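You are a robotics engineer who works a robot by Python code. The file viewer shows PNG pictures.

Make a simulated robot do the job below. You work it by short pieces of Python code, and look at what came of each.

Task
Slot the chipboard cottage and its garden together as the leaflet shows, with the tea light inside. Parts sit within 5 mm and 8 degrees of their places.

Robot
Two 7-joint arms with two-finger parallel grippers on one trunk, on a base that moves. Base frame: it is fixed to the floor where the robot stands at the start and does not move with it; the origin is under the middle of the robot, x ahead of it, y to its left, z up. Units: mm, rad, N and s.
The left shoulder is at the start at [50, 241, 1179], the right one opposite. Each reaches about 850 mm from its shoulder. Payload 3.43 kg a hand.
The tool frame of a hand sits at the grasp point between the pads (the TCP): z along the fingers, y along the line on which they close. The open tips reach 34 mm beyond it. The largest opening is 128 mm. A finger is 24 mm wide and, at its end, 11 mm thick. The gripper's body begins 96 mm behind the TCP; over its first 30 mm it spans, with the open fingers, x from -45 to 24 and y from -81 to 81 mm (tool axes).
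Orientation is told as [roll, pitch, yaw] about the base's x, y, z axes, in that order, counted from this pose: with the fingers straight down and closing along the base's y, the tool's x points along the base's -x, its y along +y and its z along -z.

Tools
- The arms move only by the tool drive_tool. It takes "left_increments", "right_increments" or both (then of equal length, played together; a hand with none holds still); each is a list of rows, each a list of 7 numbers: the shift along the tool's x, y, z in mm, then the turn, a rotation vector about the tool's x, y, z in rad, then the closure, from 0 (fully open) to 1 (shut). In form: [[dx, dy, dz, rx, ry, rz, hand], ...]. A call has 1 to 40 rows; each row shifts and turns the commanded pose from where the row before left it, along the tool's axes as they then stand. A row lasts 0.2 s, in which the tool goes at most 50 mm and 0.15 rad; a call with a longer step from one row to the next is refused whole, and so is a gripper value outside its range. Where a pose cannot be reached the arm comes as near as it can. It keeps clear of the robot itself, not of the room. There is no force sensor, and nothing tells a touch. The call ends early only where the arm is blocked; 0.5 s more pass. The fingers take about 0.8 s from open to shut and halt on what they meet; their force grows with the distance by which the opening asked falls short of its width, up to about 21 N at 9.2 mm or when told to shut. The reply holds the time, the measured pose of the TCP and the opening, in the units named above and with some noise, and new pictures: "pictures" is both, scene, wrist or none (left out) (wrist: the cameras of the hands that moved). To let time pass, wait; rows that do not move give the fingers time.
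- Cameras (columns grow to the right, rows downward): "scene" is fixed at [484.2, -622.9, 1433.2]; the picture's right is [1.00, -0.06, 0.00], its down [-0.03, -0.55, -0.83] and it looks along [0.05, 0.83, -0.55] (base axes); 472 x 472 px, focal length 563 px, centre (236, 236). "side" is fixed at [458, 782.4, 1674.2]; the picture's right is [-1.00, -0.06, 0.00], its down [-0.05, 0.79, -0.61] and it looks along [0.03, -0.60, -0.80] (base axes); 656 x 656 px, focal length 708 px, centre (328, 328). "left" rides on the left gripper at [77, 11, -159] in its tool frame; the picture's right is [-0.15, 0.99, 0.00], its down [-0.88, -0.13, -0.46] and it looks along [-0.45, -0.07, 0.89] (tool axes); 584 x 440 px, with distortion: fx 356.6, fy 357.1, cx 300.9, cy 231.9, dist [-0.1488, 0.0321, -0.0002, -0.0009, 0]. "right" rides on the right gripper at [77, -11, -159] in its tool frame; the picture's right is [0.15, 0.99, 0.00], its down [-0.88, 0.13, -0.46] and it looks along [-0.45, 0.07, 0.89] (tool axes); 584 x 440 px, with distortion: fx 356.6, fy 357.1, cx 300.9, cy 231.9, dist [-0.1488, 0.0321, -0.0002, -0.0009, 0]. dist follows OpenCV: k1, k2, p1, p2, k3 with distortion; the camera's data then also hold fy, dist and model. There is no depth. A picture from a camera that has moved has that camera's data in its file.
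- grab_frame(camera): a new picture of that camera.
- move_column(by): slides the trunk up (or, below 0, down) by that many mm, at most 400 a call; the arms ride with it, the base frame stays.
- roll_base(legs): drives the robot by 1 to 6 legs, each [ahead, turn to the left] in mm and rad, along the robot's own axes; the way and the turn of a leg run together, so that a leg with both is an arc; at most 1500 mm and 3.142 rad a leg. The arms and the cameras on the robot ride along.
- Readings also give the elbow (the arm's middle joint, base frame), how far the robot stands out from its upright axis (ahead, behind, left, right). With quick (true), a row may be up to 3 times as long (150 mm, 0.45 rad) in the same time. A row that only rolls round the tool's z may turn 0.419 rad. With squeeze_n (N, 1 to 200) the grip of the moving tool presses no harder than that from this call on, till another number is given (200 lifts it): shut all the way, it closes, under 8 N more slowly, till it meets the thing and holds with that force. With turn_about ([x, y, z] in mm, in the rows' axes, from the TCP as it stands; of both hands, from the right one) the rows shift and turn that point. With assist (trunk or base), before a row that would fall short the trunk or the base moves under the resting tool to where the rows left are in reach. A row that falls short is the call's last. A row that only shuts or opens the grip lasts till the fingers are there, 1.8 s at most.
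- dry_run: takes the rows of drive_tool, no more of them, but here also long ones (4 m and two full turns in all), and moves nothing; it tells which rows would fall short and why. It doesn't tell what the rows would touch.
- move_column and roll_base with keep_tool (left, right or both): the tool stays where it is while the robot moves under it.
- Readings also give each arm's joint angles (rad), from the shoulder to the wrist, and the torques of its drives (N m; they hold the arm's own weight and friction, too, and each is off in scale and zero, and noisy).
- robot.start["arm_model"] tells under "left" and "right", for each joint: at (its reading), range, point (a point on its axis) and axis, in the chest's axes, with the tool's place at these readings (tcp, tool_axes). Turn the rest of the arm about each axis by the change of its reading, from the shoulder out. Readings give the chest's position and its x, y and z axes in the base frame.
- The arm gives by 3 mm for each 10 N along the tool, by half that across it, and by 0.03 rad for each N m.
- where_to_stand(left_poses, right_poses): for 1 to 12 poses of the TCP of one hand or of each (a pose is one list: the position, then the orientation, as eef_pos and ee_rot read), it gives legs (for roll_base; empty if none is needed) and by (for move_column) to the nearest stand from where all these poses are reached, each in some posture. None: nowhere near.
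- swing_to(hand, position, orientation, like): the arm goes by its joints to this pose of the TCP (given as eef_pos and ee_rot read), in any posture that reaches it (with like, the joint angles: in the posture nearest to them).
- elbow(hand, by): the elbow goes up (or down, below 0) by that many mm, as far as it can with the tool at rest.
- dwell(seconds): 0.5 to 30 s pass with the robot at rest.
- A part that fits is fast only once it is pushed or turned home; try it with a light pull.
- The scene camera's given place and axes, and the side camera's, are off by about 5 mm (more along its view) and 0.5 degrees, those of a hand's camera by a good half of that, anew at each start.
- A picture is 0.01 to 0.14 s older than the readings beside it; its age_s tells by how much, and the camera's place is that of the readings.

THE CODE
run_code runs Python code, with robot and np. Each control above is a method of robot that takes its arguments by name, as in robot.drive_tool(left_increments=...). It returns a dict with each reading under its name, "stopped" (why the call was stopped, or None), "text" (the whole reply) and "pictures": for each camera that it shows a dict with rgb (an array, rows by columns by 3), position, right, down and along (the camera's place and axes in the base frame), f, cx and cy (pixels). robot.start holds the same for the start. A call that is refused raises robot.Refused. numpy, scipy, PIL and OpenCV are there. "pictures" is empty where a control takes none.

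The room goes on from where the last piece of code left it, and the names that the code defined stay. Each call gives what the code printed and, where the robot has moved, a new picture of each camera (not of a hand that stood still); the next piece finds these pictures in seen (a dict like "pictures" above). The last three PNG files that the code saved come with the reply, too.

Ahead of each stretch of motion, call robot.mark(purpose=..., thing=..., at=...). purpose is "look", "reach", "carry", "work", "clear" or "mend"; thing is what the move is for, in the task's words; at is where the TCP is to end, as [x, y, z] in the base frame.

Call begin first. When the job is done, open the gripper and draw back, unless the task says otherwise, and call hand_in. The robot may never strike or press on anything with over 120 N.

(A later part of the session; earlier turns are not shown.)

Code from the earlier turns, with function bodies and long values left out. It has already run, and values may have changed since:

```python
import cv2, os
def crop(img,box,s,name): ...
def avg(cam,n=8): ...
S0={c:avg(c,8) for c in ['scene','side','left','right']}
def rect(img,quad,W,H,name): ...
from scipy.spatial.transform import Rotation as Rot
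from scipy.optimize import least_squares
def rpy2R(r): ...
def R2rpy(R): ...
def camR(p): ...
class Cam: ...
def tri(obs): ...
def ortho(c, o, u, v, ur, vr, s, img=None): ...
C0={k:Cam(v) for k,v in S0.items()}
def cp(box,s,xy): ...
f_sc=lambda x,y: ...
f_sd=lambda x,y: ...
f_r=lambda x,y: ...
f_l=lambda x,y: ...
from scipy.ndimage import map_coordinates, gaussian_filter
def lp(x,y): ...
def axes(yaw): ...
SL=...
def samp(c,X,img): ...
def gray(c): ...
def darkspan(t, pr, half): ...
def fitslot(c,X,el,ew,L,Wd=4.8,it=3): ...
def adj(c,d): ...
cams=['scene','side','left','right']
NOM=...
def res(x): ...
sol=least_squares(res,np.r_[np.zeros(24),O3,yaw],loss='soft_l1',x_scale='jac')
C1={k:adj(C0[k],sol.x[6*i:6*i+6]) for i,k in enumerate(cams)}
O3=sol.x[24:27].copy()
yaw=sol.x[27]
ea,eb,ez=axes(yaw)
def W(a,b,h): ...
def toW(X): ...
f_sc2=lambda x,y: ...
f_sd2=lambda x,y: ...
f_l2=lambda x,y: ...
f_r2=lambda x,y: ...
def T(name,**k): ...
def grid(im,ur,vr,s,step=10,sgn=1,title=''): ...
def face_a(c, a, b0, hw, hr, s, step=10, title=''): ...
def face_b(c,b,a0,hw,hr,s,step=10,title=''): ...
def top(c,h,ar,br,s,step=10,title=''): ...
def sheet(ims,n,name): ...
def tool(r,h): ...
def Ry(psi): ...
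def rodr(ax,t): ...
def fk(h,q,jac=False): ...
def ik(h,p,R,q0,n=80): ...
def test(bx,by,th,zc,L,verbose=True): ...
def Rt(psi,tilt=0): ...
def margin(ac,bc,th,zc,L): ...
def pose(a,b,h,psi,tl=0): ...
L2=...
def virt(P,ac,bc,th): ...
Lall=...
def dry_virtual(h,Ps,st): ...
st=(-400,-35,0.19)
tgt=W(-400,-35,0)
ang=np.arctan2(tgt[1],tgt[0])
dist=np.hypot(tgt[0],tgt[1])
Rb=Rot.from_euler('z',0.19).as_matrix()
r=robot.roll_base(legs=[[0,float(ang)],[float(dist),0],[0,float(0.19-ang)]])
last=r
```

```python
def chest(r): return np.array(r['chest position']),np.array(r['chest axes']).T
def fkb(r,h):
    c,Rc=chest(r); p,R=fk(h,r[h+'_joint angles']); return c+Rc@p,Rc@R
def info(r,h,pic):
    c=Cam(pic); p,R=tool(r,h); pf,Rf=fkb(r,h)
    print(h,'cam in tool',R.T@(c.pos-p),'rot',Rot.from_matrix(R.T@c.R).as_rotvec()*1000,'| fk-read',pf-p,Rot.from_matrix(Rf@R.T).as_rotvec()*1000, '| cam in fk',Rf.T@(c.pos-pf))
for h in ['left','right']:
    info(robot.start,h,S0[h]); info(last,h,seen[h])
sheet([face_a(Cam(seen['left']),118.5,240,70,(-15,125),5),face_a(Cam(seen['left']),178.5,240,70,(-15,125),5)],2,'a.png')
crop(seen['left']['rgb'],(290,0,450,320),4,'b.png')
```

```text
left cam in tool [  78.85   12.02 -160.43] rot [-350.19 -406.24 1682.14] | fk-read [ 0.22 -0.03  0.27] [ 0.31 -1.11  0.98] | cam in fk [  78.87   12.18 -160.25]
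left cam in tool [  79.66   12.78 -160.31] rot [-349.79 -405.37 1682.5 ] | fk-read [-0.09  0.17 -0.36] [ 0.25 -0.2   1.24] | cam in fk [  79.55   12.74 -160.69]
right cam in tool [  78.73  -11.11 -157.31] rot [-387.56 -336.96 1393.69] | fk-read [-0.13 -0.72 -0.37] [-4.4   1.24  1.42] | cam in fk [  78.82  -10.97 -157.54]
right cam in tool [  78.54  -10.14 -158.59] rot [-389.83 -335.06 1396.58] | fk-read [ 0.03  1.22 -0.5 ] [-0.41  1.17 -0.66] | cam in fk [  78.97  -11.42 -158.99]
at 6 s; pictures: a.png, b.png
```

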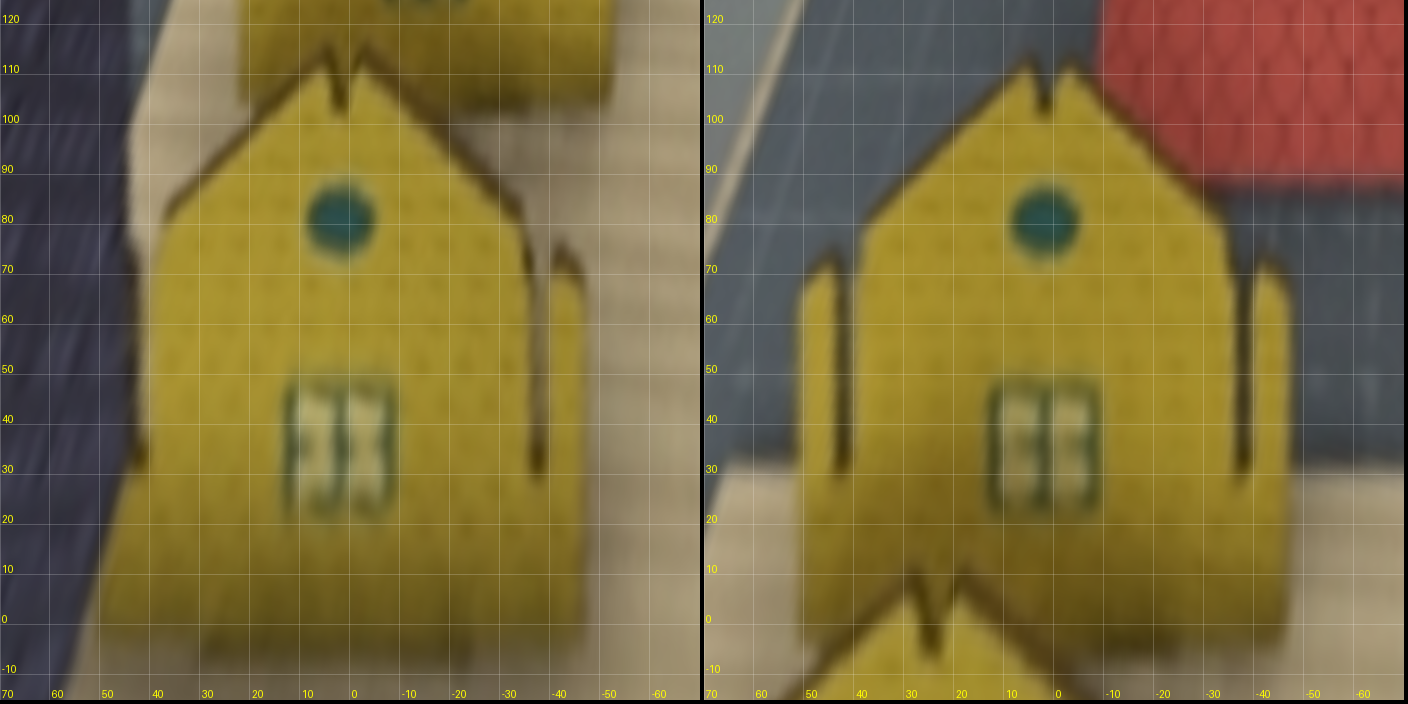

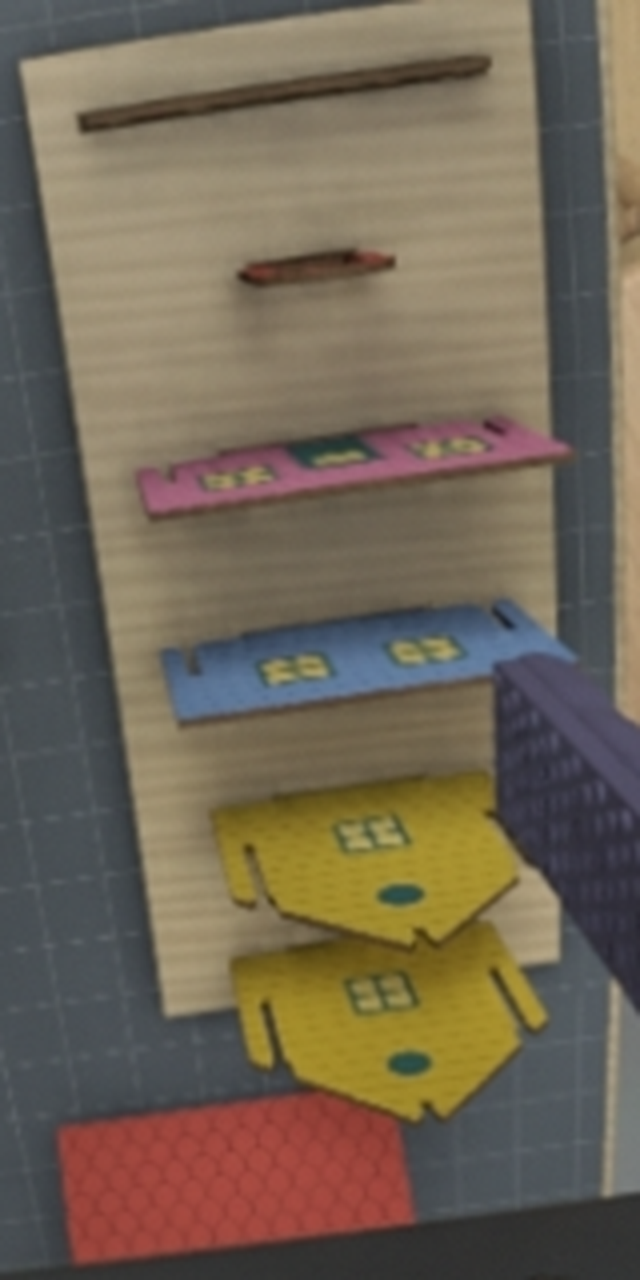

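```python
SLEN={n:v[2]+0.4 for n,v in SL.items()}; SDIR={n:v[1] for n,v in SL.items()}
free=set(NOM)   # slots still empty
def inimg(c,X,m=6):
    if (np.asarray(X)-c.pos)@c.R[:,2]<60: return False
    d=(np.asarray(X)-c.pos)@c.R
    if np.hypot(d[0],d[1])/d[2]>1.25: return False
    uv=c.proj(X); H,Wd=c.rgb.shape[:2]; return m<uv[0]<Wd-m and m<uv[1]<H-m
def detect(c,slots=None,tol=4,verbose=False):
    out={}
    for n in (slots or free):
        X=W(*NOM[n],0); el,ew=(eb,ea) if SDIR[n]=='b' else (ea,eb); L=SLEN[n]
        if not(inimg(c,X+el*(L/2+4)) and inimg(c,X-el*(L/2+4))): continue
        try: r=fitslot(c,X,el,ew,L)
        except Exception as e: r=None
        if r is None: continue
        if verbose: print(n,toW(r[0])[:2]-NOM[n],r[1]-L,r[2])
        if abs(r[1]-L)<1.0 and 4.4<r[2]<5.7 and np.linalg.norm(r[0]-X)<tol: out[n]=c.proj(r[0])
    return out
def pnp(c,ob,extra=[],sp=3,sr=0.01,sig=0.12):
    Xs=np.array([W(*NOM[n],0) for n in ob]+[e[0] for e in extra]); U=np.array(list(ob.values())+[e[1] for e in extra])
    f=lambda d:np.r_[((adj(c,d).proj(Xs)-U)/sig).ravel(),d[:3]/sp,d[3:]/sr]
    s=least_squares(f,np.zeros(6),loss='soft_l1',x_scale=[1,1,1,.003,.003,.003]); return adj(c,s.x),s.x,np.sqrt(np.mean((s.fun[:-6]*sig)**2))
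D={h:sol.x[6*i:6*i+6].copy() for i,h in enumerate(cams)}
def corr(h,pic):
    c=Cam(pic)
    if h in('scene','side'): return adj(c,D[h])
    return Cam(pic,c.pos+c.R@DL[h][:3],c.R@Rot.from_rotvec(DL[h][3:]).as_matrix())
DL={h:np.r_[C0[h].R.T@D[h][:3],D[h][3:]] for h in ('left','right')}
OBS=[]
def addobs(h,pic,r,tag='',slots=None):
    c=corr(h,pic); ob=detect(c,slots)
    if len(ob)>=3:
        c2,d,e=pnp(c,ob); ob=detect(c2,slots,tol=1.2)
    if len(ob)>=3:
        c2,d,e=pnp(c,ob); print(tag,h,len(ob),'slots; pnp shift',d[:3],d[3:]*1000,'rms px',round(e,3))
    else: print(tag,h,'few slots',len(ob)); c2=c
    OBS.append(dict(h=h,pic=pic,r={k:v for k,v in r.items() if k not in('pictures','text')},ob=ob,tag=tag)); return c2
for h in ('left','right'):
    addobs(h,S0[h],robot.start,'start'); addobs(h,seen[h],last,'rolled')
FIX={k:detect(corr(k,S0[k])) for k in('scene','side')}
print({k:len(v) for k,v in FIX.items()})
```

```text
start left 14 slots; pnp shift [-0.39  0.06 -0.09] [-0.85  0.   -0.02] rms px 0.037
rolled left 14 slots; pnp shift [0.48 0.69 0.39] [ 1.96 -1.78 -1.01] rms px 0.041
start right 8 slots; pnp shift [0.91 0.23 0.27] [ 1.79 -0.04 -0.28] rms px 0.046
rolled right 9 slots; pnp shift [-1.15 -0.6  -1.67] [-3.04  2.18  1.16] rms px 0.047
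{'scene': 14, 'side': 14}
at 6 s; pictures: none, as the robot has not moved
```

```python
from scipy.spatial.transform import Slerp
CMD={h:list(tool(last,h)) for h in('left','right')}; GRIP={'left':0.,'right':0.}
def cl(op): return float(np.clip(1-op/128.,0,1))
def plan(h,wps,acc=600.):
    # wps: dicts p, R, (op), (v mm/s), (r blend radius at this point)
    P=[CMD[h][0]]+[np.array(w['p'],float) for w in wps]; Rs=[CMD[h][1]]; G=[GRIP[h]]
    for w in wps:
        Rs.append(w.get('R',Rs[-1])); G.append(cl(w['op']) if 'op' in w else G[-1])
    n=len(wps); ln=[max(np.linalg.norm(P[i+1]-P[i]),1e-3) for i in range(n)]
    rad=[0]+[min(wps[i].get('r',25),ln[i]*(.5 if i>0 else .95),ln[i+1]*(.5 if i<n-2 else .95)) for i in range(n-1)]+[0]
    us=np.linspace(0,n,n*120+1); sl=Slerp(np.arange(n+1),Rot.from_matrix(np.array(Rs)))
    pts=[];V=[]
    for u in us:
        i=min(int(u),n-1); s=(u-i)*ln[i]; p=P[i]+(P[i+1]-P[i])*(u-i)
        for k,t in((i,(s+rad[i])/(2*rad[i]) if rad[i]>0 and s<rad[i] else None),(i+1,(s-(ln[i]-rad[i+1]))/(2*rad[i+1]) if rad[i+1]>0 and s>ln[i]-rad[i+1] else None)):
            if t is not None:
                A=P[k]+(P[k-1]-P[k])/ln[k-1]*rad[k]; B=P[k]+(P[k+1]-P[k])/ln[k]*rad[k]; p=(1-t)**2*A+2*t*(1-t)*P[k]+t*t*B
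        pts.append(p); V.append(wps[i].get('v',225))
    pts=np.array(pts); RR=sl(us); V=np.array(V,float)
    dp=np.linalg.norm(np.diff(pts,axis=0),axis=1); dr=(RR[:-1].inv()*RR[1:]).magnitude()
    dl=np.maximum(np.maximum(dp,dr*225/0.70),1e-6); vm=np.minimum(225,V[1:]*dl/np.maximum(dp,1e-6)); v=np.r_[0,np.minimum(vm[:-1],vm[1:]),0]
    for i in range(1,len(v)): v[i]=min(v[i],np.sqrt(v[i-1]**2+2*acc*dl[i-1]))
    for i in range(len(v)-2,-1,-1): v[i]=min(v[i],np.sqrt(v[i+1]**2+2*acc*dl[i]))
    t=np.r_[0,np.cumsum(2*dl/np.maximum(v[:-1]+v[1:],1e-6))]; N=max(1,int(np.ceil(t[-1]/0.2)))
    uu=np.interp(np.linspace(0,t[-1],N+1)[1:],t,us)
    return [(np.array([np.interp(u,us,pts[:,k]) for k in range(3)]),sl(min(u,n)).as_matrix(),G[min(int(np.ceil(u-1e-9)),n)]) for u in uu]
def rows_of(h,seq):
    p,R=CMD[h]; out=[]
    for p2,R2,g in seq:
        out.append([float(x) for x in np.r_[R.T@(p2-p),Rot.from_matrix(R.T@R2).as_rotvec(),g]]); p,R=p2,R2
    return out
HIST=[]
def run(seqs,pictures='both',dry=True,**kw):
    global last
    N=max(len(s) for s in seqs.values()); seqs={h:s+[s[-1]]*(N-len(s)) for h,s in seqs.items()}
    args={h+'_increments':rows_of(h,s) for h,s in seqs.items()}
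    if dry:
        d=robot.dry_run(**args)['text']
        if 'every row is in reach' not in d: raise Exception(d)
    r=robot.drive_tool(**args,**({'pictures':pictures} if pictures else {}),**kw); last=r
    for h,s in seqs.items():
        CMD[h]=[s[-1][0],s[-1][1]]; GRIP[h]=s[-1][2]; p,R=tool(r,h)
        HIST.append((h,CMD[h][0].copy(),CMD[h][1].copy(),{k:v for k,v in r.items() if k not in('pictures','text')}))
        print(h,N,'rows t',r['t'],'at',toW(p),'err(a,b,h)',toW(p)-toW(CMD[h][0]),'rot mrad',Rot.from_matrix(R@CMD[h][1].T).as_rotvec()@np.array([ea,eb,ez]).T*1000,'open',r[h+'_opening'],'q',np.array(r[h+'_joint angles']))
    if r['stopped']: print('STOPPED',r['stopped'],r['text'])
    return r
def mark(purpose,thing,p): robot.mark(purpose=purpose,thing=thing,at=[round(float(x),1) for x in p])
cl_=pnp(corr('left',seen['left']),OBS[1]['ob'])[0]; cr_=pnp(corr('right',seen['right']),OBS[3]['ob'])[0]
sheet([top(cl_,4.4,(95,155),(18,78),6),top(C1['side'],4.4,(95,155),(18,78),6),top(cl_,0,(-30,30),(-30,30),6),face_b(C1['scene'],20.5,0,30,(-30,30),6),face_b(C1['scene'],48.2,125.2,30,(-30,30),6),face_b(C1['side'],-20.5,0,30,(-30,30),6)],3,'a.png')
```

```text
at 6 s; pictures: a.png
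```

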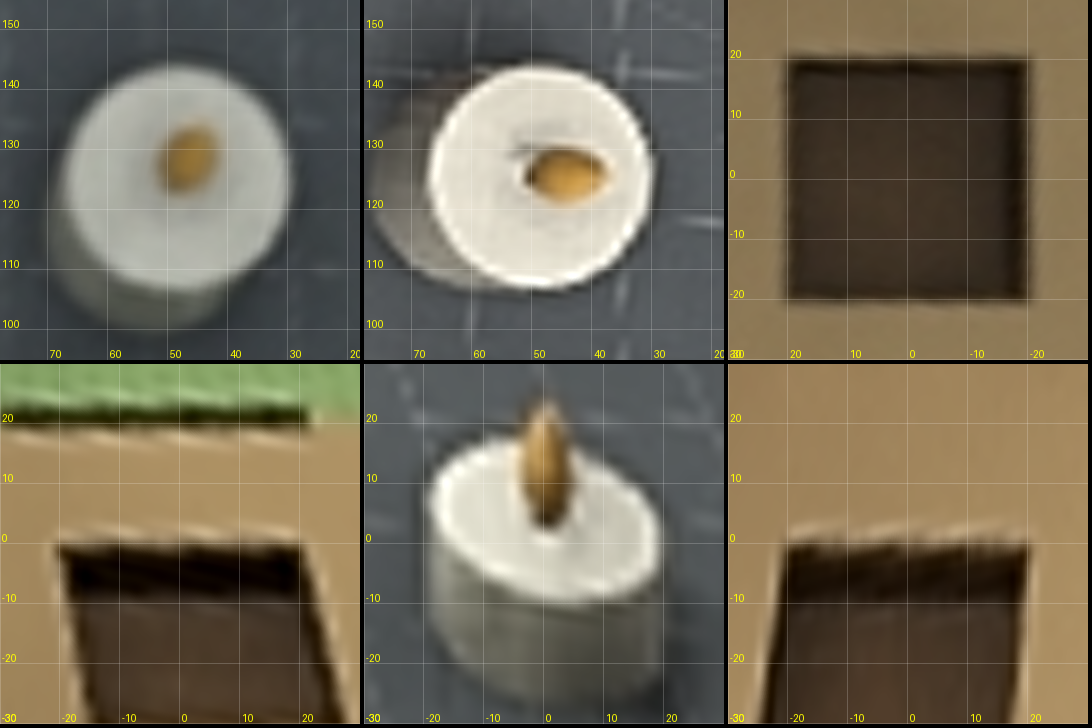

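```python
mark('reach','tea light',W(125.3,48.4,28))
sl_=plan('left',[dict(p=W(125.3,48.4,140),R=Rt(90),op=62,r=50),dict(p=W(125.3,48.4,80))])
sr_=plan('right',[dict(p=W(-120,-280,260),R=Rt(0),op=22)])
r=run({'left':sl_,'right':sr_})
for h in('left','right'):
    info(r,h,r['pictures'][h]); addobs(h,r['pictures'][h],r,'pre tea')
```

```text
left 15 rows t 9.4 at [125.66  46.92  79.36] err(a,b,h) [ 0.36 -1.48 -0.64] rot mrad [-1.   -1.   -0.51] open 61.9 q [ 1.58  0.36 -1.74  1.38 -1.53  1.41 -0.54]
right 15 rows t 9.4 at [-119.72 -277.81  260.66] err(a,b,h) [0.28 2.19 0.66] rot mrad [-5.   -4.   -1.73] open 21.9 q [ 1.85  1.12 -1.31  2.37 -1.11  1.83 -1.83]
left cam in tool [  76.67   12.89 -159.74] rot [-352.81 -406.34 1681.39] | fk-read [-1.19 -0.25 -0.05] [1.35 1.8  1.53] | cam in fk [  76.37   12.03 -159.9 ]
pre tea left 3 slots; pnp shift [-1.09 -0.22  0.38] [-0.81  1.66  1.82] rms px 0.004
right cam in tool [  77.59  -11.33 -158.66] rot [-389.7  -333.22 1395.97] | fk-read [-0.17 -0.13  0.31] [ 3.77 -0.15 -1.55] | cam in fk [  77.26  -10.77 -158.46]
pre tea right 13 slots; pnp shift [-0.64  0.73 -1.06] [ 0.13 -0.42 -0.07] rms px 0.046
at 9 s; pictures: scene, right, left, side
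```

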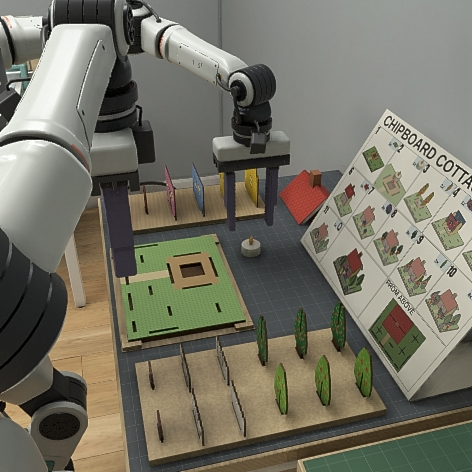

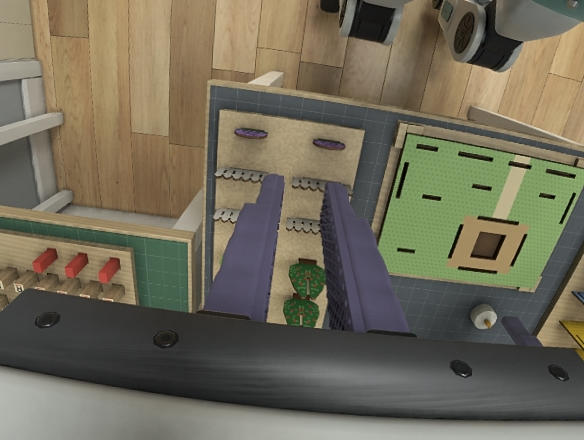

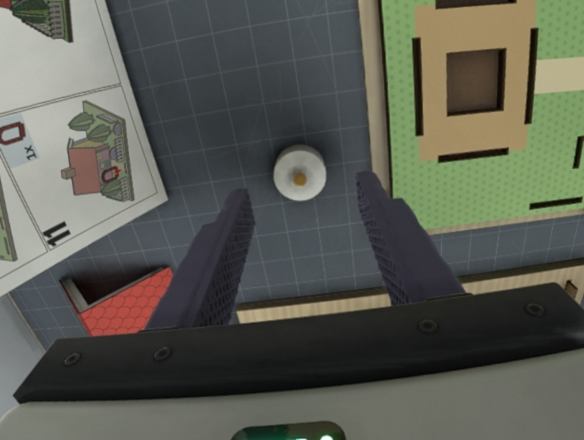

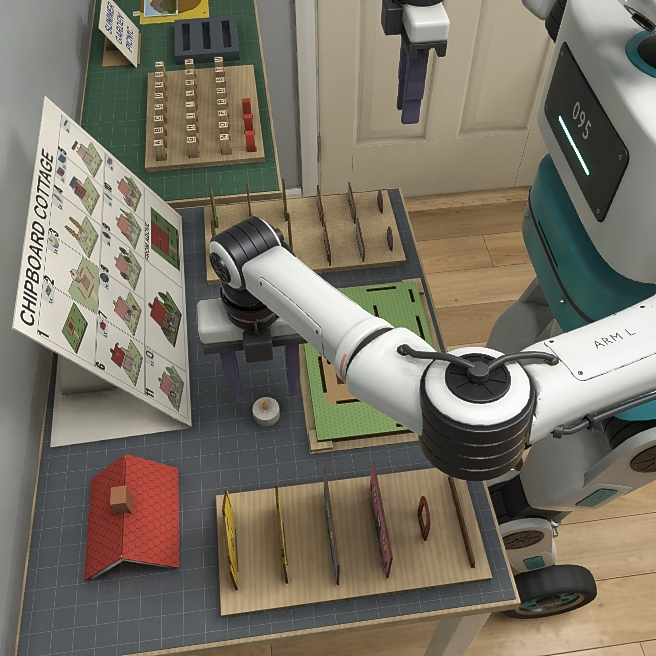

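```python
def nomM(h):
    s=1 if h=='left' else -1
    M=np.array([[-0.147*s,0.9891,0],[-0.8805,-0.131*s,-0.4555],[-0.4506,-0.0672*s,0.8902]]).T
    U,_,Vt=np.linalg.svd(M); return [np.array([77.,11*s,-159]),U@Vt]
MT={h:nomM(h) for h in('left','right')}
def tcam(h,pic,M=None):
    M=M or MT[h]; return Cam(pic,M[0],M[1])
def tview(h,pic,x=12,yr=(-90,90),zr=(-40,105),s=4.2):
    c=tcam(h,pic); return grid(ortho(c,[x,0,0],[0,1,0],[0,0,-1],yr,zr,s),yr,zr,s)
sheet([tview(o['h'],o['pic']) for o in (OBS[1],OBS[4],OBS[3],OBS[5])],2,'a.png')
crop(OBS[4]['pic']['rgb'],(130,130,490,380),4,'b.png')
crop(OBS[5]['pic']['rgb'],(130,130,490,400),4,'c.png')
```

```text
at 9 s; pictures: a.png, b.png, c.png
```

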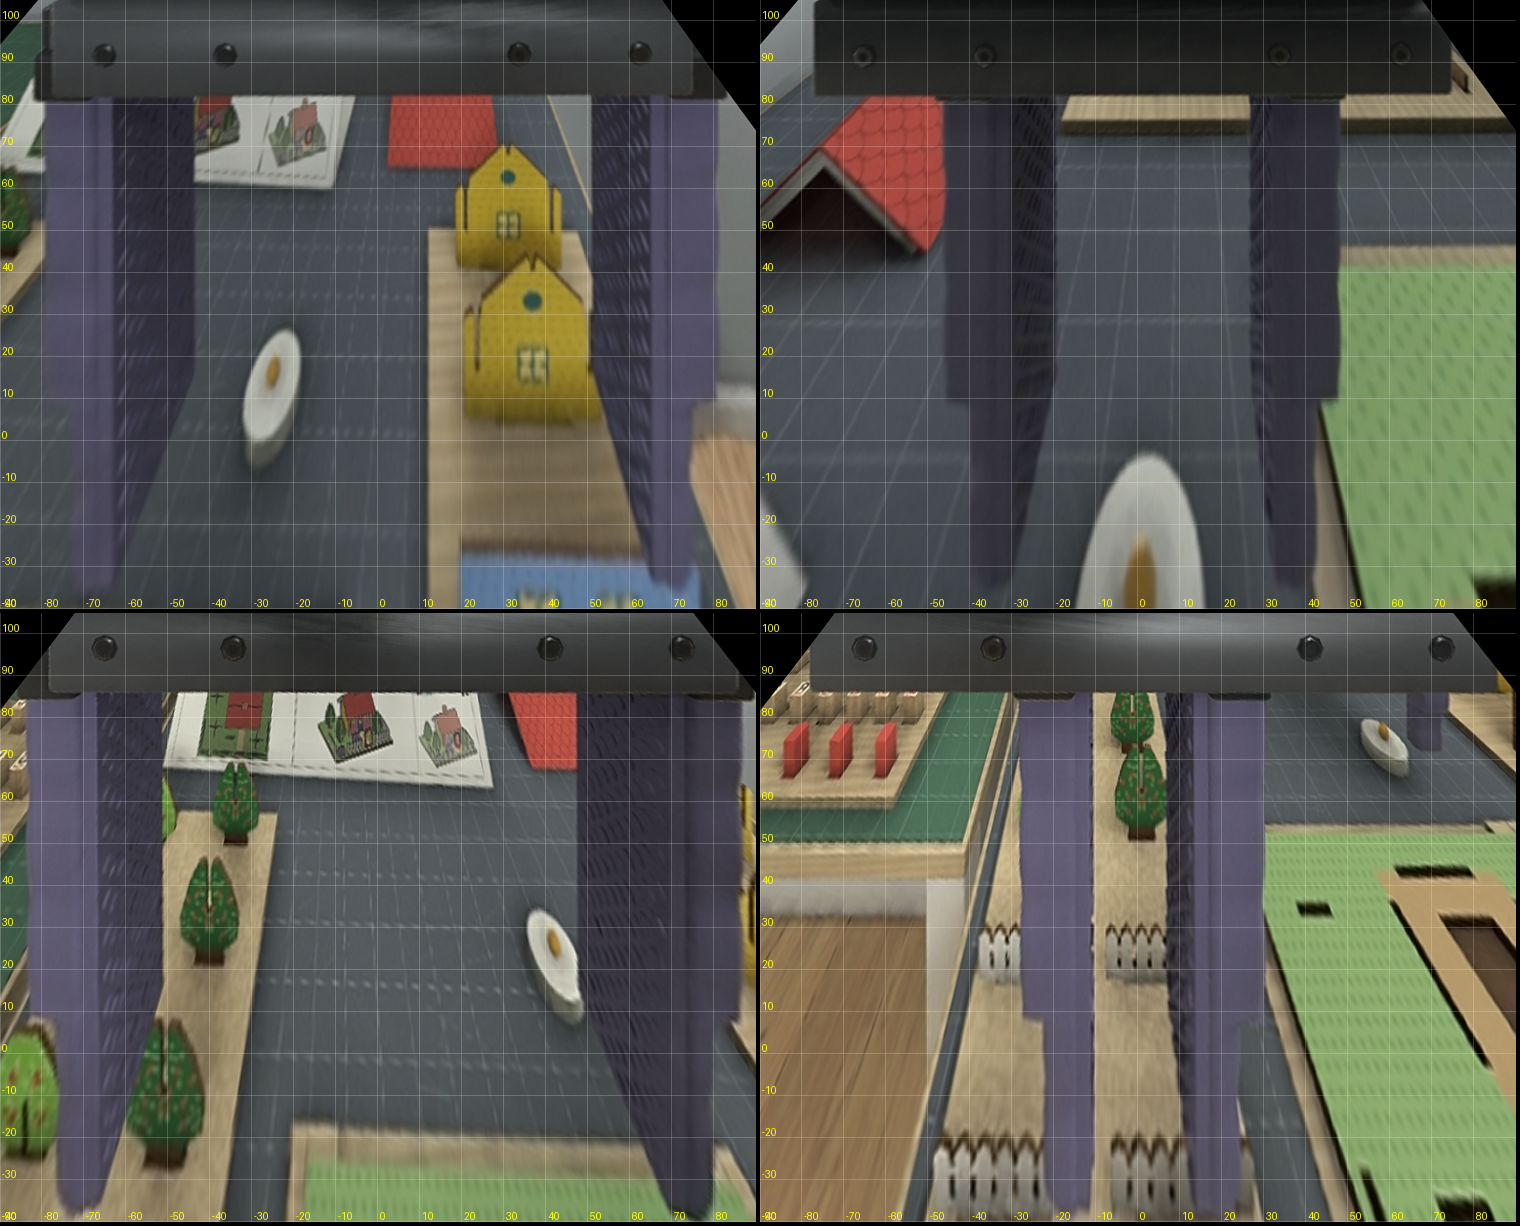

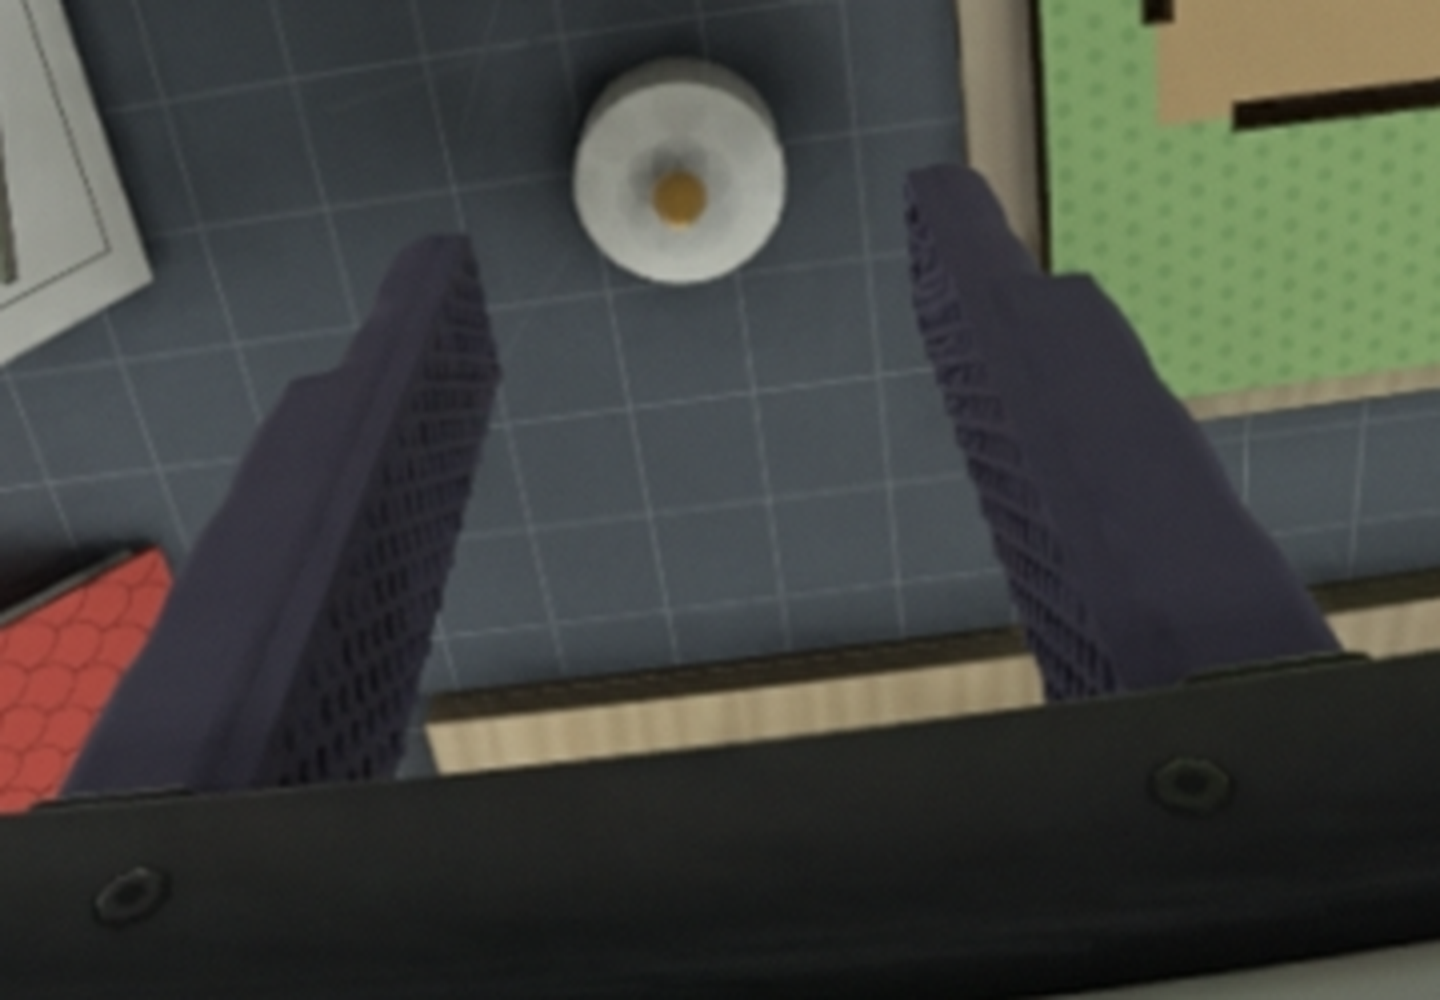

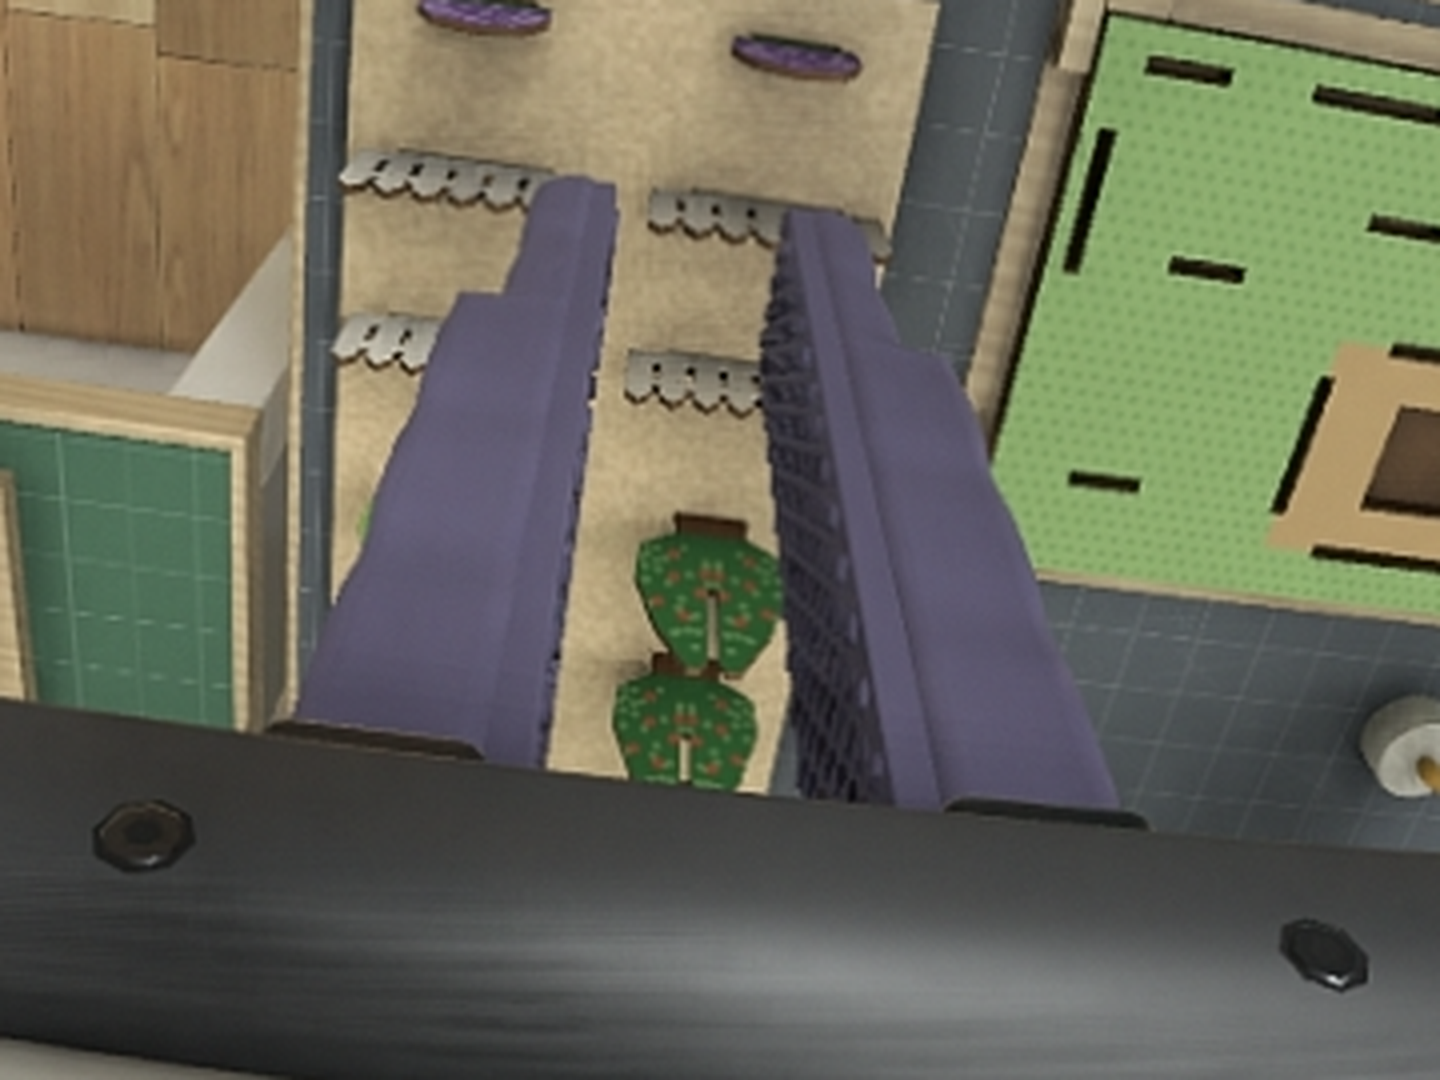

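```python
def patch(img,uv,hw=14,s=9):
    u,v=int(round(uv[0])),int(round(uv[1])); pad=cv2.copyMakeBorder(img,hw,hw,hw,hw,cv2.BORDER_REPLICATE)
    p=pad[v:v+2*hw+1,u:u+2*hw+1].astype(float); p=np.clip((p-p.min())/(np.percentile(p,99)-p.min())*255,0,255).astype(np.uint8)
    return cv2.resize(p,None,fx=s,fy=s,interpolation=cv2.INTER_CUBIC)
def screw(img,uv):
    g=img.astype(float).mean(2); uv=np.array(uv,float)
    for _ in range(6):
        u,v=np.meshgrid(np.arange(-16,17)+int(uv[0]),np.arange(-13,14)+int(uv[1])); val=g[v,u]
        rr=np.hypot((u-uv[0])/1.25,v-uv[1]); ring=(rr>10.5)&(rr<13)
        A=np.c_[np.ones(ring.sum()),u[ring],v[ring]]; co=np.linalg.lstsq(A,val[ring],rcond=None)[0]; bg=co[0]+co[1]*u+co[2]*v
        m=((bg-val)/bg>0.2)&(rr<11.5); hull=cv2.convexHull(np.c_[u[m],v[m]].astype(np.float32)); mo=cv2.moments(hull); uv=np.array([mo['m10'],mo['m01']])/mo['m00']
    return uv
SCR={'left':[screw(S0['left']['rgb'],p) for p in[(72,359),(163,354),(428,326),(535,310)]],'right':[screw(S0['right']['rgb'],p) for p in[(48,320),(166,339),(461,369),(560,372)]]}
print(SCR)
def fedges(h,pic,w):
    c=tcam(h,pic); img=pic['rgb'].astype(float); out=[]
    for sg in(-1,1):
        for z in list(np.arange(-76,-13,4.))+list(np.arange(-2,27,3.)):
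            t0=17 if z<-8 else 11
            y=sg*(w/2+t0+np.arange(-3.5,3.51,.1)); zz=z+np.linspace(-1.5,1.5,7)
            X=np.stack(np.broadcast_arrays(12.,y[:,None],zz[None,:]),-1)
            pr=np.stack([samp(c,X,img[...,k]).mean(1) for k in range(3)],1)
            g=np.linalg.norm(gaussian_filter(pr,(4,0),order=(1,0),mode='nearest'),axis=1); i=np.argmax(g)
            if 3<i<len(y)-4 and g[i]>0.8: out.append((sg,w,c.proj([12,y[i],z]),z))
    return out
FE={'left':fedges('left',OBS[0]['pic'],127.9)+fedges('left',OBS[1]['pic'],127.9)+fedges('left',OBS[4]['pic'],61.9),'right':fedges('right',OBS[2]['pic'],127.9)+fedges('right',OBS[3]['pic'],127.9)+fedges('right',OBS[5]['pic'],21.9)}
import matplotlib; matplotlib.use('Agg')
```

```text
{'left': [array([ 72.14, 359.33]), array([162.4 , 354.28]), array([427.36, 326.76]), array([534.43, 309.92])], 'right': [array([ 47.01, 319.57]), array([165.36, 338.66]), array([460.63, 368.28]), array([557.95, 372.49])]}
Traceback (most recent call last):
  File "code27", line 28, in <module>
    import matplotlib; matplotlib.use('Agg')
    ^^^^^^^^^^^^^^^^^
ModuleNotFoundError: No module named 'matplotlib'
at 9 s; pictures: none, as the robot has not moved
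```

```python
for h in FE:
    c=tcam(h,S0[h])
    for w in sorted(set(e[1] for e in FE[h])):
        for sg in(-1,1):
            L_=[(e[3],sg*c.onplane(e[2],[12,0,0],np.array([1.,0,0]))[1]-w/2) for e in FE[h] if e[0]==sg and e[1]==w]
            zs=sorted(set(z for z,_ in L_)); print(h,w,sg,' '.join(f"{z:.0f}:{np.mean([t for zz,t in L_ if zz==z]):.1f}" for z in zs))
```

```text
left 61.9 -1 -76:15.5 -72:15.6 -68:15.5 -64:15.0 -60:14.9 -56:15.1 -52:15.6 -48:17.4 -44:15.3 -40:14.9 -36:14.7 -32:14.9 -28:15.2 -24:15.2 -20:15.2 -16:14.6 -2:9.2 1:9.1 4:9.0 7:9.1 10:8.5 13:8.7 16:9.0 19:9.1 22:9.1 25:9.2
left 61.9 1 -76:17.1 -72:16.4 -68:17.0 -64:16.7 -60:16.5 -56:16.8 -52:17.0 -48:17.2 -44:17.2 -40:16.9 -36:16.7 -32:17.0 -28:17.2 -24:17.3 -20:17.2 -16:16.9 -2:14.1 1:13.3 4:14.0 7:11.0 10:11.2 13:11.5 16:11.6 19:11.6 22:11.6 25:11.6
left 127.9 -1 -76:15.8 -72:16.8 -68:17.4 -64:17.5 -60:14.8 -56:15.1 -52:17.0 -48:15.5 -44:16.0 -40:16.5 -36:14.7 -32:15.1 -28:15.6 -24:15.6 -20:15.5 -16:15.0 -2:11.6 1:10.3 4:8.9 7:7.9 10:8.1 13:8.3 16:8.5 19:8.9 22:8.8 25:8.7
left 127.9 1 -76:17.0 -72:17.0 -68:17.1 -64:16.8 -60:16.6 -56:16.9 -52:17.2 -48:17.2 -44:17.1 -40:16.7 -36:16.6 -32:17.0 -28:17.3 -24:17.5 -20:17.8 -16:16.9 -2:11.0 1:10.9 4:10.9 7:11.1 10:11.7 13:12.6 16:12.5 19:12.6 22:11.8 25:13.2
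right 21.9 -1 -76:19.7 -72:19.6 -68:18.1 -64:18.8 -60:19.6 -56:17.3 -52:17.3 -48:17.3 -44:17.2 -40:16.9 -36:16.8 -32:17.0 -28:17.4 -24:17.2 -20:17.2 -16:16.8 -2:11.7 1:11.6 4:11.3 7:11.3 10:11.4 13:11.6 16:11.6 19:11.9 22:12.4 25:14.0
right 21.9 1 -76:19.3 -72:19.3 -68:19.2 -64:17.6 -60:18.8 -56:19.1 -52:19.2 -48:19.3 -44:19.3 -40:18.9 -36:18.7 -32:19.9 -28:19.5 -24:19.8 -20:19.3 -16:19.7 -2:13.5 1:13.5 4:13.2 7:13.0 10:13.2 13:13.6 16:13.0 19:13.4 22:13.4 25:13.3
right 127.9 -1 -76:19.8 -72:19.8 -68:19.7 -64:19.1 -60:19.1 -56:19.5 -52:19.9 -48:19.8 -44:19.6 -40:19.6 -36:19.0 -32:19.4 -28:19.7 -24:19.5 -20:19.5 -16:19.4 -2:13.4 1:12.8 4:13.1 7:12.5 10:12.1 13:12.2 16:12.5 19:12.8 22:12.6 25:12.7
right 127.9 1 -2:9.2 1:9.2 4:9.4 7:9.3 10:11.8 16:11.2 19:11.4 22:11.6 25:11.6
at 9 s; pictures: none, as the robot has not moved
```

```python
from scipy.sparse import lil_matrix
q4=lambda x,y:cp((130,130),4,(x,y))
STEP={'left':[(-1,61.9,q4(291,381)),(1,61.9,q4(1088,273))],'right':[(-1,21.9,q4(459,294)),(1,21.9,q4(945,354))]}
TIP={'left':[q4(447,234),q4(937,165)],'right':[q4(590,180),q4(815,210)]}
ZK=np.array([-76,-68,-60,-52,-44,-36,-28,-20,-13,-4,4,12,20,28.])
def rv(v): return Rot.from_rotvec(v).as_matrix()
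def lg(R): return Rot.from_matrix(R).as_rotvec()
PTS={}  # extra landmarks in plate frame
def calib(verbose=True,sp=.45,sr=.0018):
    global O3,yaw,ea,eb,ez
    ob=[o for o in OBS if len(o['ob'])>=2]
    nG=4+12+12+4+3+1+len(ZK)+12
    base=[tool(o['r'],o['h']) for o in ob]; FK=[fkb(o['r'],o['h']) for o in ob]
    Xn=[np.array([PTS[n] if n in PTS else (*NOM[n],0) for n in o['ob']],float) for o in ob]; Un=[np.array(list(o['ob'].values())) for o in ob]
    def unpack(x):
        M={h:[nomM(h)[0]+x[4+6*i:7+6*i],nomM(h)[1]@rv(x[7+6*i:10+6*i])] for i,h in enumerate(('left','right'))}
        return x[:3],x[3],M
    def glob(x):
        O,yw,M=unpack(x); A=np.array(axes(yw)); r=[]
        r+=[x[4:16]/np.tile([2.5]*3+[.005]*3,2),x[16:28]/np.tile([4]*3+[.006]*3,2)]
        for i,k in enumerate(('scene','side')):
            c=adj(C0[k],x[16+6*i:22+6*i]); X=np.array([(*NOM[n],0) for n in FIX[k]])@A+O
            r.append(((c.proj(X)-np.array(list(FIX[k].values())))/.08).ravel())
        xs,zs,y1,y2=x[28:32]; tc,zc,xc=x[32:35]; zt=x[35]; tk=x[36:36+len(ZK)]
        r.append([(xs-24)/2,(xc-12)/.4,(zt-31.5)/1.5]); r.append(np.diff(tk[:9])/.5); r.append(np.diff(tk[9:])/.5); r.append((tk[10:]-11)/.5)
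        for h in M:
            c=tcam(h,S0[h],M[h])
            r.append(((c.proj(np.array([[xs,y,zs] for y in(-y2,-y1,y1,y2)]))-np.array(SCR[h]))/.6).ravel())
            for sg,w,uv in STEP[h]: r.append((c.proj([xc,sg*(w/2+tc),zc])-uv)/.4)
            r.append((c.onplane(np.array(TIP[h]),[xc,0,0],np.array([1.,0,0]))[:,2]-zt)/.8)
            E=FE[h]; P=c.onplane(np.array([e[2] for e in E]),[xc,0,0],np.array([1.,0,0]))
            r.append((np.array([e[0] for e in E])*P[:,1]-np.array([e[1]/2 for e in E])-np.interp(P[:,2],ZK,tk))/np.array([.6 if e[1]>100 else .3 for e in E]))
        r.append(x[nG-12:nG]/np.tile([.4]*3+[.002]*3,2))
        return np.concatenate([np.ravel(a) for a in r])
    def one(x,j,U=None):
        O,yw,M=U or unpack(x); A=np.array(axes(yw)); o=ob[j]; d=x[nG+6*j:nG+6*j+6]; h=o['h']
        p=base[j][0]+d[:3]; R=rv(d[3:])@base[j][1]
        c=Cam(o['pic'],p+R@M[h][0],R@M[h][1]); k=nG-12+(0 if h=='left' else 6)
        return np.r_[((c.proj(Xn[j]@A+O)-Un[j])/.1).ravel(),d[:3]/sp,d[3:]/sr,(p-FK[j][0]-R@x[k:k+3])/.8,(lg(R@FK[j][1].T)-R@x[k+3:k+6])/.002]
    def f(x):
        U=unpack(x); return np.concatenate([glob(x)]+[one(x,j,U) for j in range(len(ob))])
    global XG
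    if 'XG' not in globals(): XG=np.r_[O3,yaw,np.zeros(12),D['scene'],D['side'],24,-104,30,55,17,-8,12,31.5,np.where(ZK<-8,17,11.),np.zeros(12)]
    x0=np.r_[XG,np.concatenate([o.get('d',np.zeros(6)) for o in ob])]
    ng=len(glob(x0)); ns=[len(one(x0,j)) for j in range(len(ob))]
    Sp=lil_matrix((ng+sum(ns),len(x0)),dtype=int); Sp[:ng,:nG]=1; i0=ng
    for j,n in enumerate(ns):
        Sp[i0:i0+n,:16]=1; Sp[i0:i0+n,nG-12:nG]=1; Sp[i0:i0+n,nG+6*j:nG+6*j+6]=1; i0+=n
    from scipy.optimize._numdiff import approx_derivative,group_columns
    grp=group_columns(Sp.tocsc())
    s=least_squares(f,x0,jac=lambda x:approx_derivative(f,x,method='2-point',sparsity=(Sp.tocsc(),grp)).toarray(),loss='soft_l1',f_scale=1.5,x_scale='jac',max_nfev=40)
    x=s.x; XG=x[:nG].copy(); O3,yaw,M=unpack(x); O3=O3.copy(); ea,eb,ez=axes(yaw); MT.update(M)
    D['scene']=x[16:22].copy(); D['side']=x[22:28].copy()
    for j,o in enumerate(ob): o['d']=x[nG+6*j:nG+6*j+6].copy()
    sd=np.sqrt(np.diag(np.linalg.inv(s.jac.T@s.jac)))
    print('O',O3,'+-',sd[:3],'yaw',round(np.degrees(yaw),3),'+-',round(np.degrees(sd[3]),3))
    for i,h in enumerate(M): print(h,M[h][0],x[7+6*i:10+6*i]*1000,'+-',sd[4+6*i:7+6*i],sd[7+6*i:10+6*i]*1000)
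    if verbose:
        print('geom',x[28:50])
        for o in ob: print(o['tag'],o['h'],len(o['ob']),o['d'][:3],o['d'][3:]*1000)
def corr(h,pic,r=None):
    if h in('scene','side'): return adj(Cam(pic),D[h])
    p,R=tool(r or last,h); pf,Rf=fkb(r or last,h); p=.75*p+.25*pf; R=rv(.5*lg(Rf@R.T))@R
    return Cam(pic,p+R@MT[h][0],R@MT[h][1])
calib()
for o in OBS:
    c=corr(o['h'],o['pic'],o['r']); c2=pnp(c,o['ob'],sp=.5,sr=.002)[0]; g=Cam(o['pic'])
    print(o['h'],'given-true',g.pos-c2.pos,'in cam',c2.R.T@(g.pos-c2.pos),lg(c2.R.T@g.R)*1000)
```

```text
O [457.8  211.35 815.73] +- [0.42 0.26 0.98] yaw 10.809 +- 0.052
left [  77.42   10.54 -162.54] [-0.68 -3.02 -3.19] +- [0.46 0.16 0.96] [1.23 0.86 0.78]
right [  73.61  -10.84 -155.32] [ 3.04 -3.2   0.47] +- [0.46 0.16 0.96] [1.24 0.99 1.  ]
geom [  23.12 -106.66   29.27   53.29   16.36  -10.61   11.29   34.95   17.5    17.32   16.9    17.41   17.15   16.73   17.4    17.15   16.82   11.56   11.04
   10.96   11.3    11.2 ]
start left 14 [ 0.3  -0.04  0.02] [ 0.52 -1.74  0.61]
rolled left 14 [-0.51  0.22  0.01] [0.38 1.5  0.48]
start right 8 [ 0.4  -0.55 -0.15] [-5.23 -1.49 -1.59]
rolled right 9 [ 0.19  0.61 -0.2 ] [ 0.67 -1.64 -3.76]
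pre tea left 3 [-1.14 -0.12  0.38] [0.5  2.16 0.69]
pre tea right 13 [ 0.08 -0.07 -0.12] [-0.5  -1.67 -3.07]
left given-true [-1.46  1.6  -1.99] in cam [ 1.39 -2.4   1.01] [1.53 2.29 2.91]
left given-true [-2.28  1.69 -2.31] in cam [ 1.76 -3.04  1.03] [-0.68  2.77  3.28]
right given-true [-5.43 -0.44  2.18] in cam [ 0.33 -3.85 -4.42] [-1.6   6.68 -1.  ]
right given-true [-5.12 -0.64  3.62] in cam [ 0.95 -2.87 -5.54] [-0.95  4.37 -2.2 ]
left given-true [-1.96  0.54 -2.94] in cam [ 1.94 -0.78  2.9 ] [-0.68  1.55  2.04]
right given-true [-3.78 -1.3   3.58] in cam [-0.04 -1.92 -5.01] [-0.06  6.67 -1.27]
at 9 s; pictures: none, as the robot has not moved
```

```python
def estpose(h,pic,r,ob,usecmd=False):
    p0,R0_=tool(r,h); pf,Rf=fkb(r,h)
    X=np.array([W(*PTS[n]) if n in PTS else W(*NOM[n],0) for n in ob]).reshape(-1,3); U=np.array(list(ob.values())).reshape(-1,2)
    def mk(d):
        p=p0+d[:3]; R=rv(d[3:])@R0_; return p,R,Cam(pic,p+R@MT[h][0],R@MT[h][1])
    def f(d):
        p,R,c=mk(d); out=[((c.proj(X)-U)/.1).ravel(),d[:3]/.5,d[3:]/.002,(p-pf)/.9,lg(R@Rf.T)/.002]
        if usecmd: out+=[(p-CMD[h][0])/1.2,lg(R@CMD[h][1].T)/.004]
        return np.concatenate(out)
    s=least_squares(f,np.zeros(6),loss='soft_l1',f_scale=1.5,x_scale=[1,1,1,.003,.003,.003])
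    return mk(s.x)+(np.sqrt(np.diag(np.linalg.inv(s.jac.T@s.jac))),np.abs(s.fun[:U.size]).max()*.1 if U.size else 0)
CAM={}
def see(h,tag,r=None,slots=None,add=True,sync=True,pic=None):
    r=r or last; pic=pic or r['pictures'][h]; c=corr(h,pic,r); ob=detect(c,slots,tol=3)
    p,R,c,sd,e=estpose(h,pic,r,ob)
    ob=detect(c,slots,tol=0.8); p,R,c,sd,e=estpose(h,pic,r,ob,usecmd=len(ob)<3)
    if add: OBS.append(dict(h=h,pic=pic,r={k:v for k,v in r.items() if k not in('pictures','text')},ob=ob,tag=tag))
    A=np.array([ea,eb,ez])
    print(f'[{tag}] {h} {list(ob)} maxpx {e:.2f} tcp',toW(p),'+-',sd[:3],'tip',toW(p+34*R[:,2]),'vs cmd',A@(p-CMD[h][0]),A@lg(R@CMD[h][1].T)*1000,'vs read',A@(p-tool(r,h)[0]))
    CAM[h]=c
    if sync: CMD[h]=[p,R]
    return c
c=see('left','pre tea',add=False,pic=OBS[4]['pic']); see('right','park',add=False,pic=OBS[5]['pic'])
sheet([top(c,4.2,(95,155),(18,78),8,5),top(c,0,(-30,30),(-30,30),8,5)],2,'a.png')
```

```text
[pre tea] left ['back', 'gabL', 'front'] maxpx 0.09 tcp [122.73  48.07  80.24] +- [0.15 0.15 0.31] tip [122.7   48.08  46.24] vs cmd [-0.81 -1.37 -0.26] [0.17 0.98 0.33] vs read [-1.16  0.11  0.37]
[park] right ['fenFR', 'bushA', 'tree2', 'arch', 'back', 'fenR', 'tree1', 'fenL', 'gabL', 'fenFL', 'gabR', 'bushB', 'front'] maxpx 0.11 tcp [-121.3  -276.9   261.02] +- [0.27 0.19 0.34] tip [-121.12 -277.09  227.02] vs cmd [0.44 2.08 0.51] [-5.7  -5.28 -4.71] vs read [ 0.16 -0.11 -0.15]
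at 9 s; pictures: a.png
```

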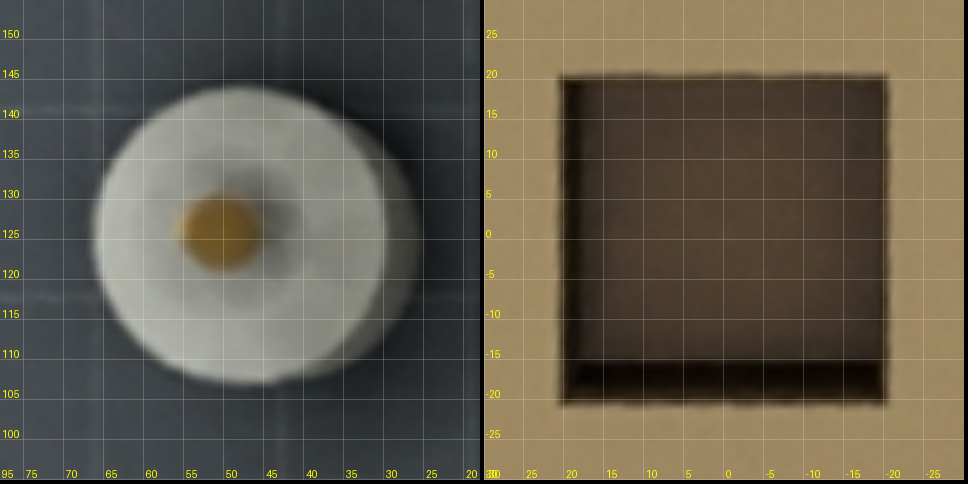

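```python
def hold(seq,op):
    return seq+[(seq[-1][0],seq[-1][1],cl(op))]
run({'left':hold(plan('left',[dict(p=W(125.5,47.9,58),R=Rt(90),r=10),dict(p=W(125.5,47.9,30),v=90)]),0)},squeeze_n=15)
see('left','grip tea',sync=False)
assert 33<last['left_opening']<40
mark('carry','tea light',W(0,0,37))
run({'left':plan('left',[dict(p=W(125.5,47.9,72),r=15),dict(p=W(0,0,72),r=18),dict(p=W(0,0,51),v=90)])})
c=see('left','hover tea')
sheet([top(c,4.2+21,(-30,30),(-30,30),8,5),top(c,0,(-30,30),(-30,30),8,5)],2,'a.png')
```

```text
left 5 rows t 13.3 at [125.13  48.54  29.97] err(a,b,h) [-0.37  0.64 -0.03] rot mrad [-1.   -1.   -0.45] open 35.2 q [ 1.5   0.34 -1.78  1.33 -1.58  1.33 -0.56]
[grip tea] left ['back', 'gabL'] maxpx 0.03 tcp [125.16  48.4   30.27] +- [0.13 0.11 0.28] tip [125.18  48.39  -3.73] vs cmd [-0.34  0.5   0.27] [-0.39 -0.86  0.81] vs read [ 0.03 -0.14  0.31]
left 7 rows t 15.2 at [-0.51  1.06 50.77] err(a,b,h) [-0.51  1.06 -0.23] rot mrad [-1.    1.   -0.45] open 35.2 q [ 1.55  0.36 -1.8   1.81 -1.65  1.35 -0.09]
[hover tea] left ['fenFR', 'bushA', 'arch', 'tree1', 'fenFL', 'gabR'] maxpx 0.06 tcp [-0.44  0.79 51.09] +- [0.08 0.08 0.16] tip [-0.48  0.8  17.09] vs cmd [-0.44  0.79  0.09] [0.39 0.95 0.75] vs read [ 0.06 -0.27  0.32]
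at 15 s; pictures: scene, left, side, a.png
```

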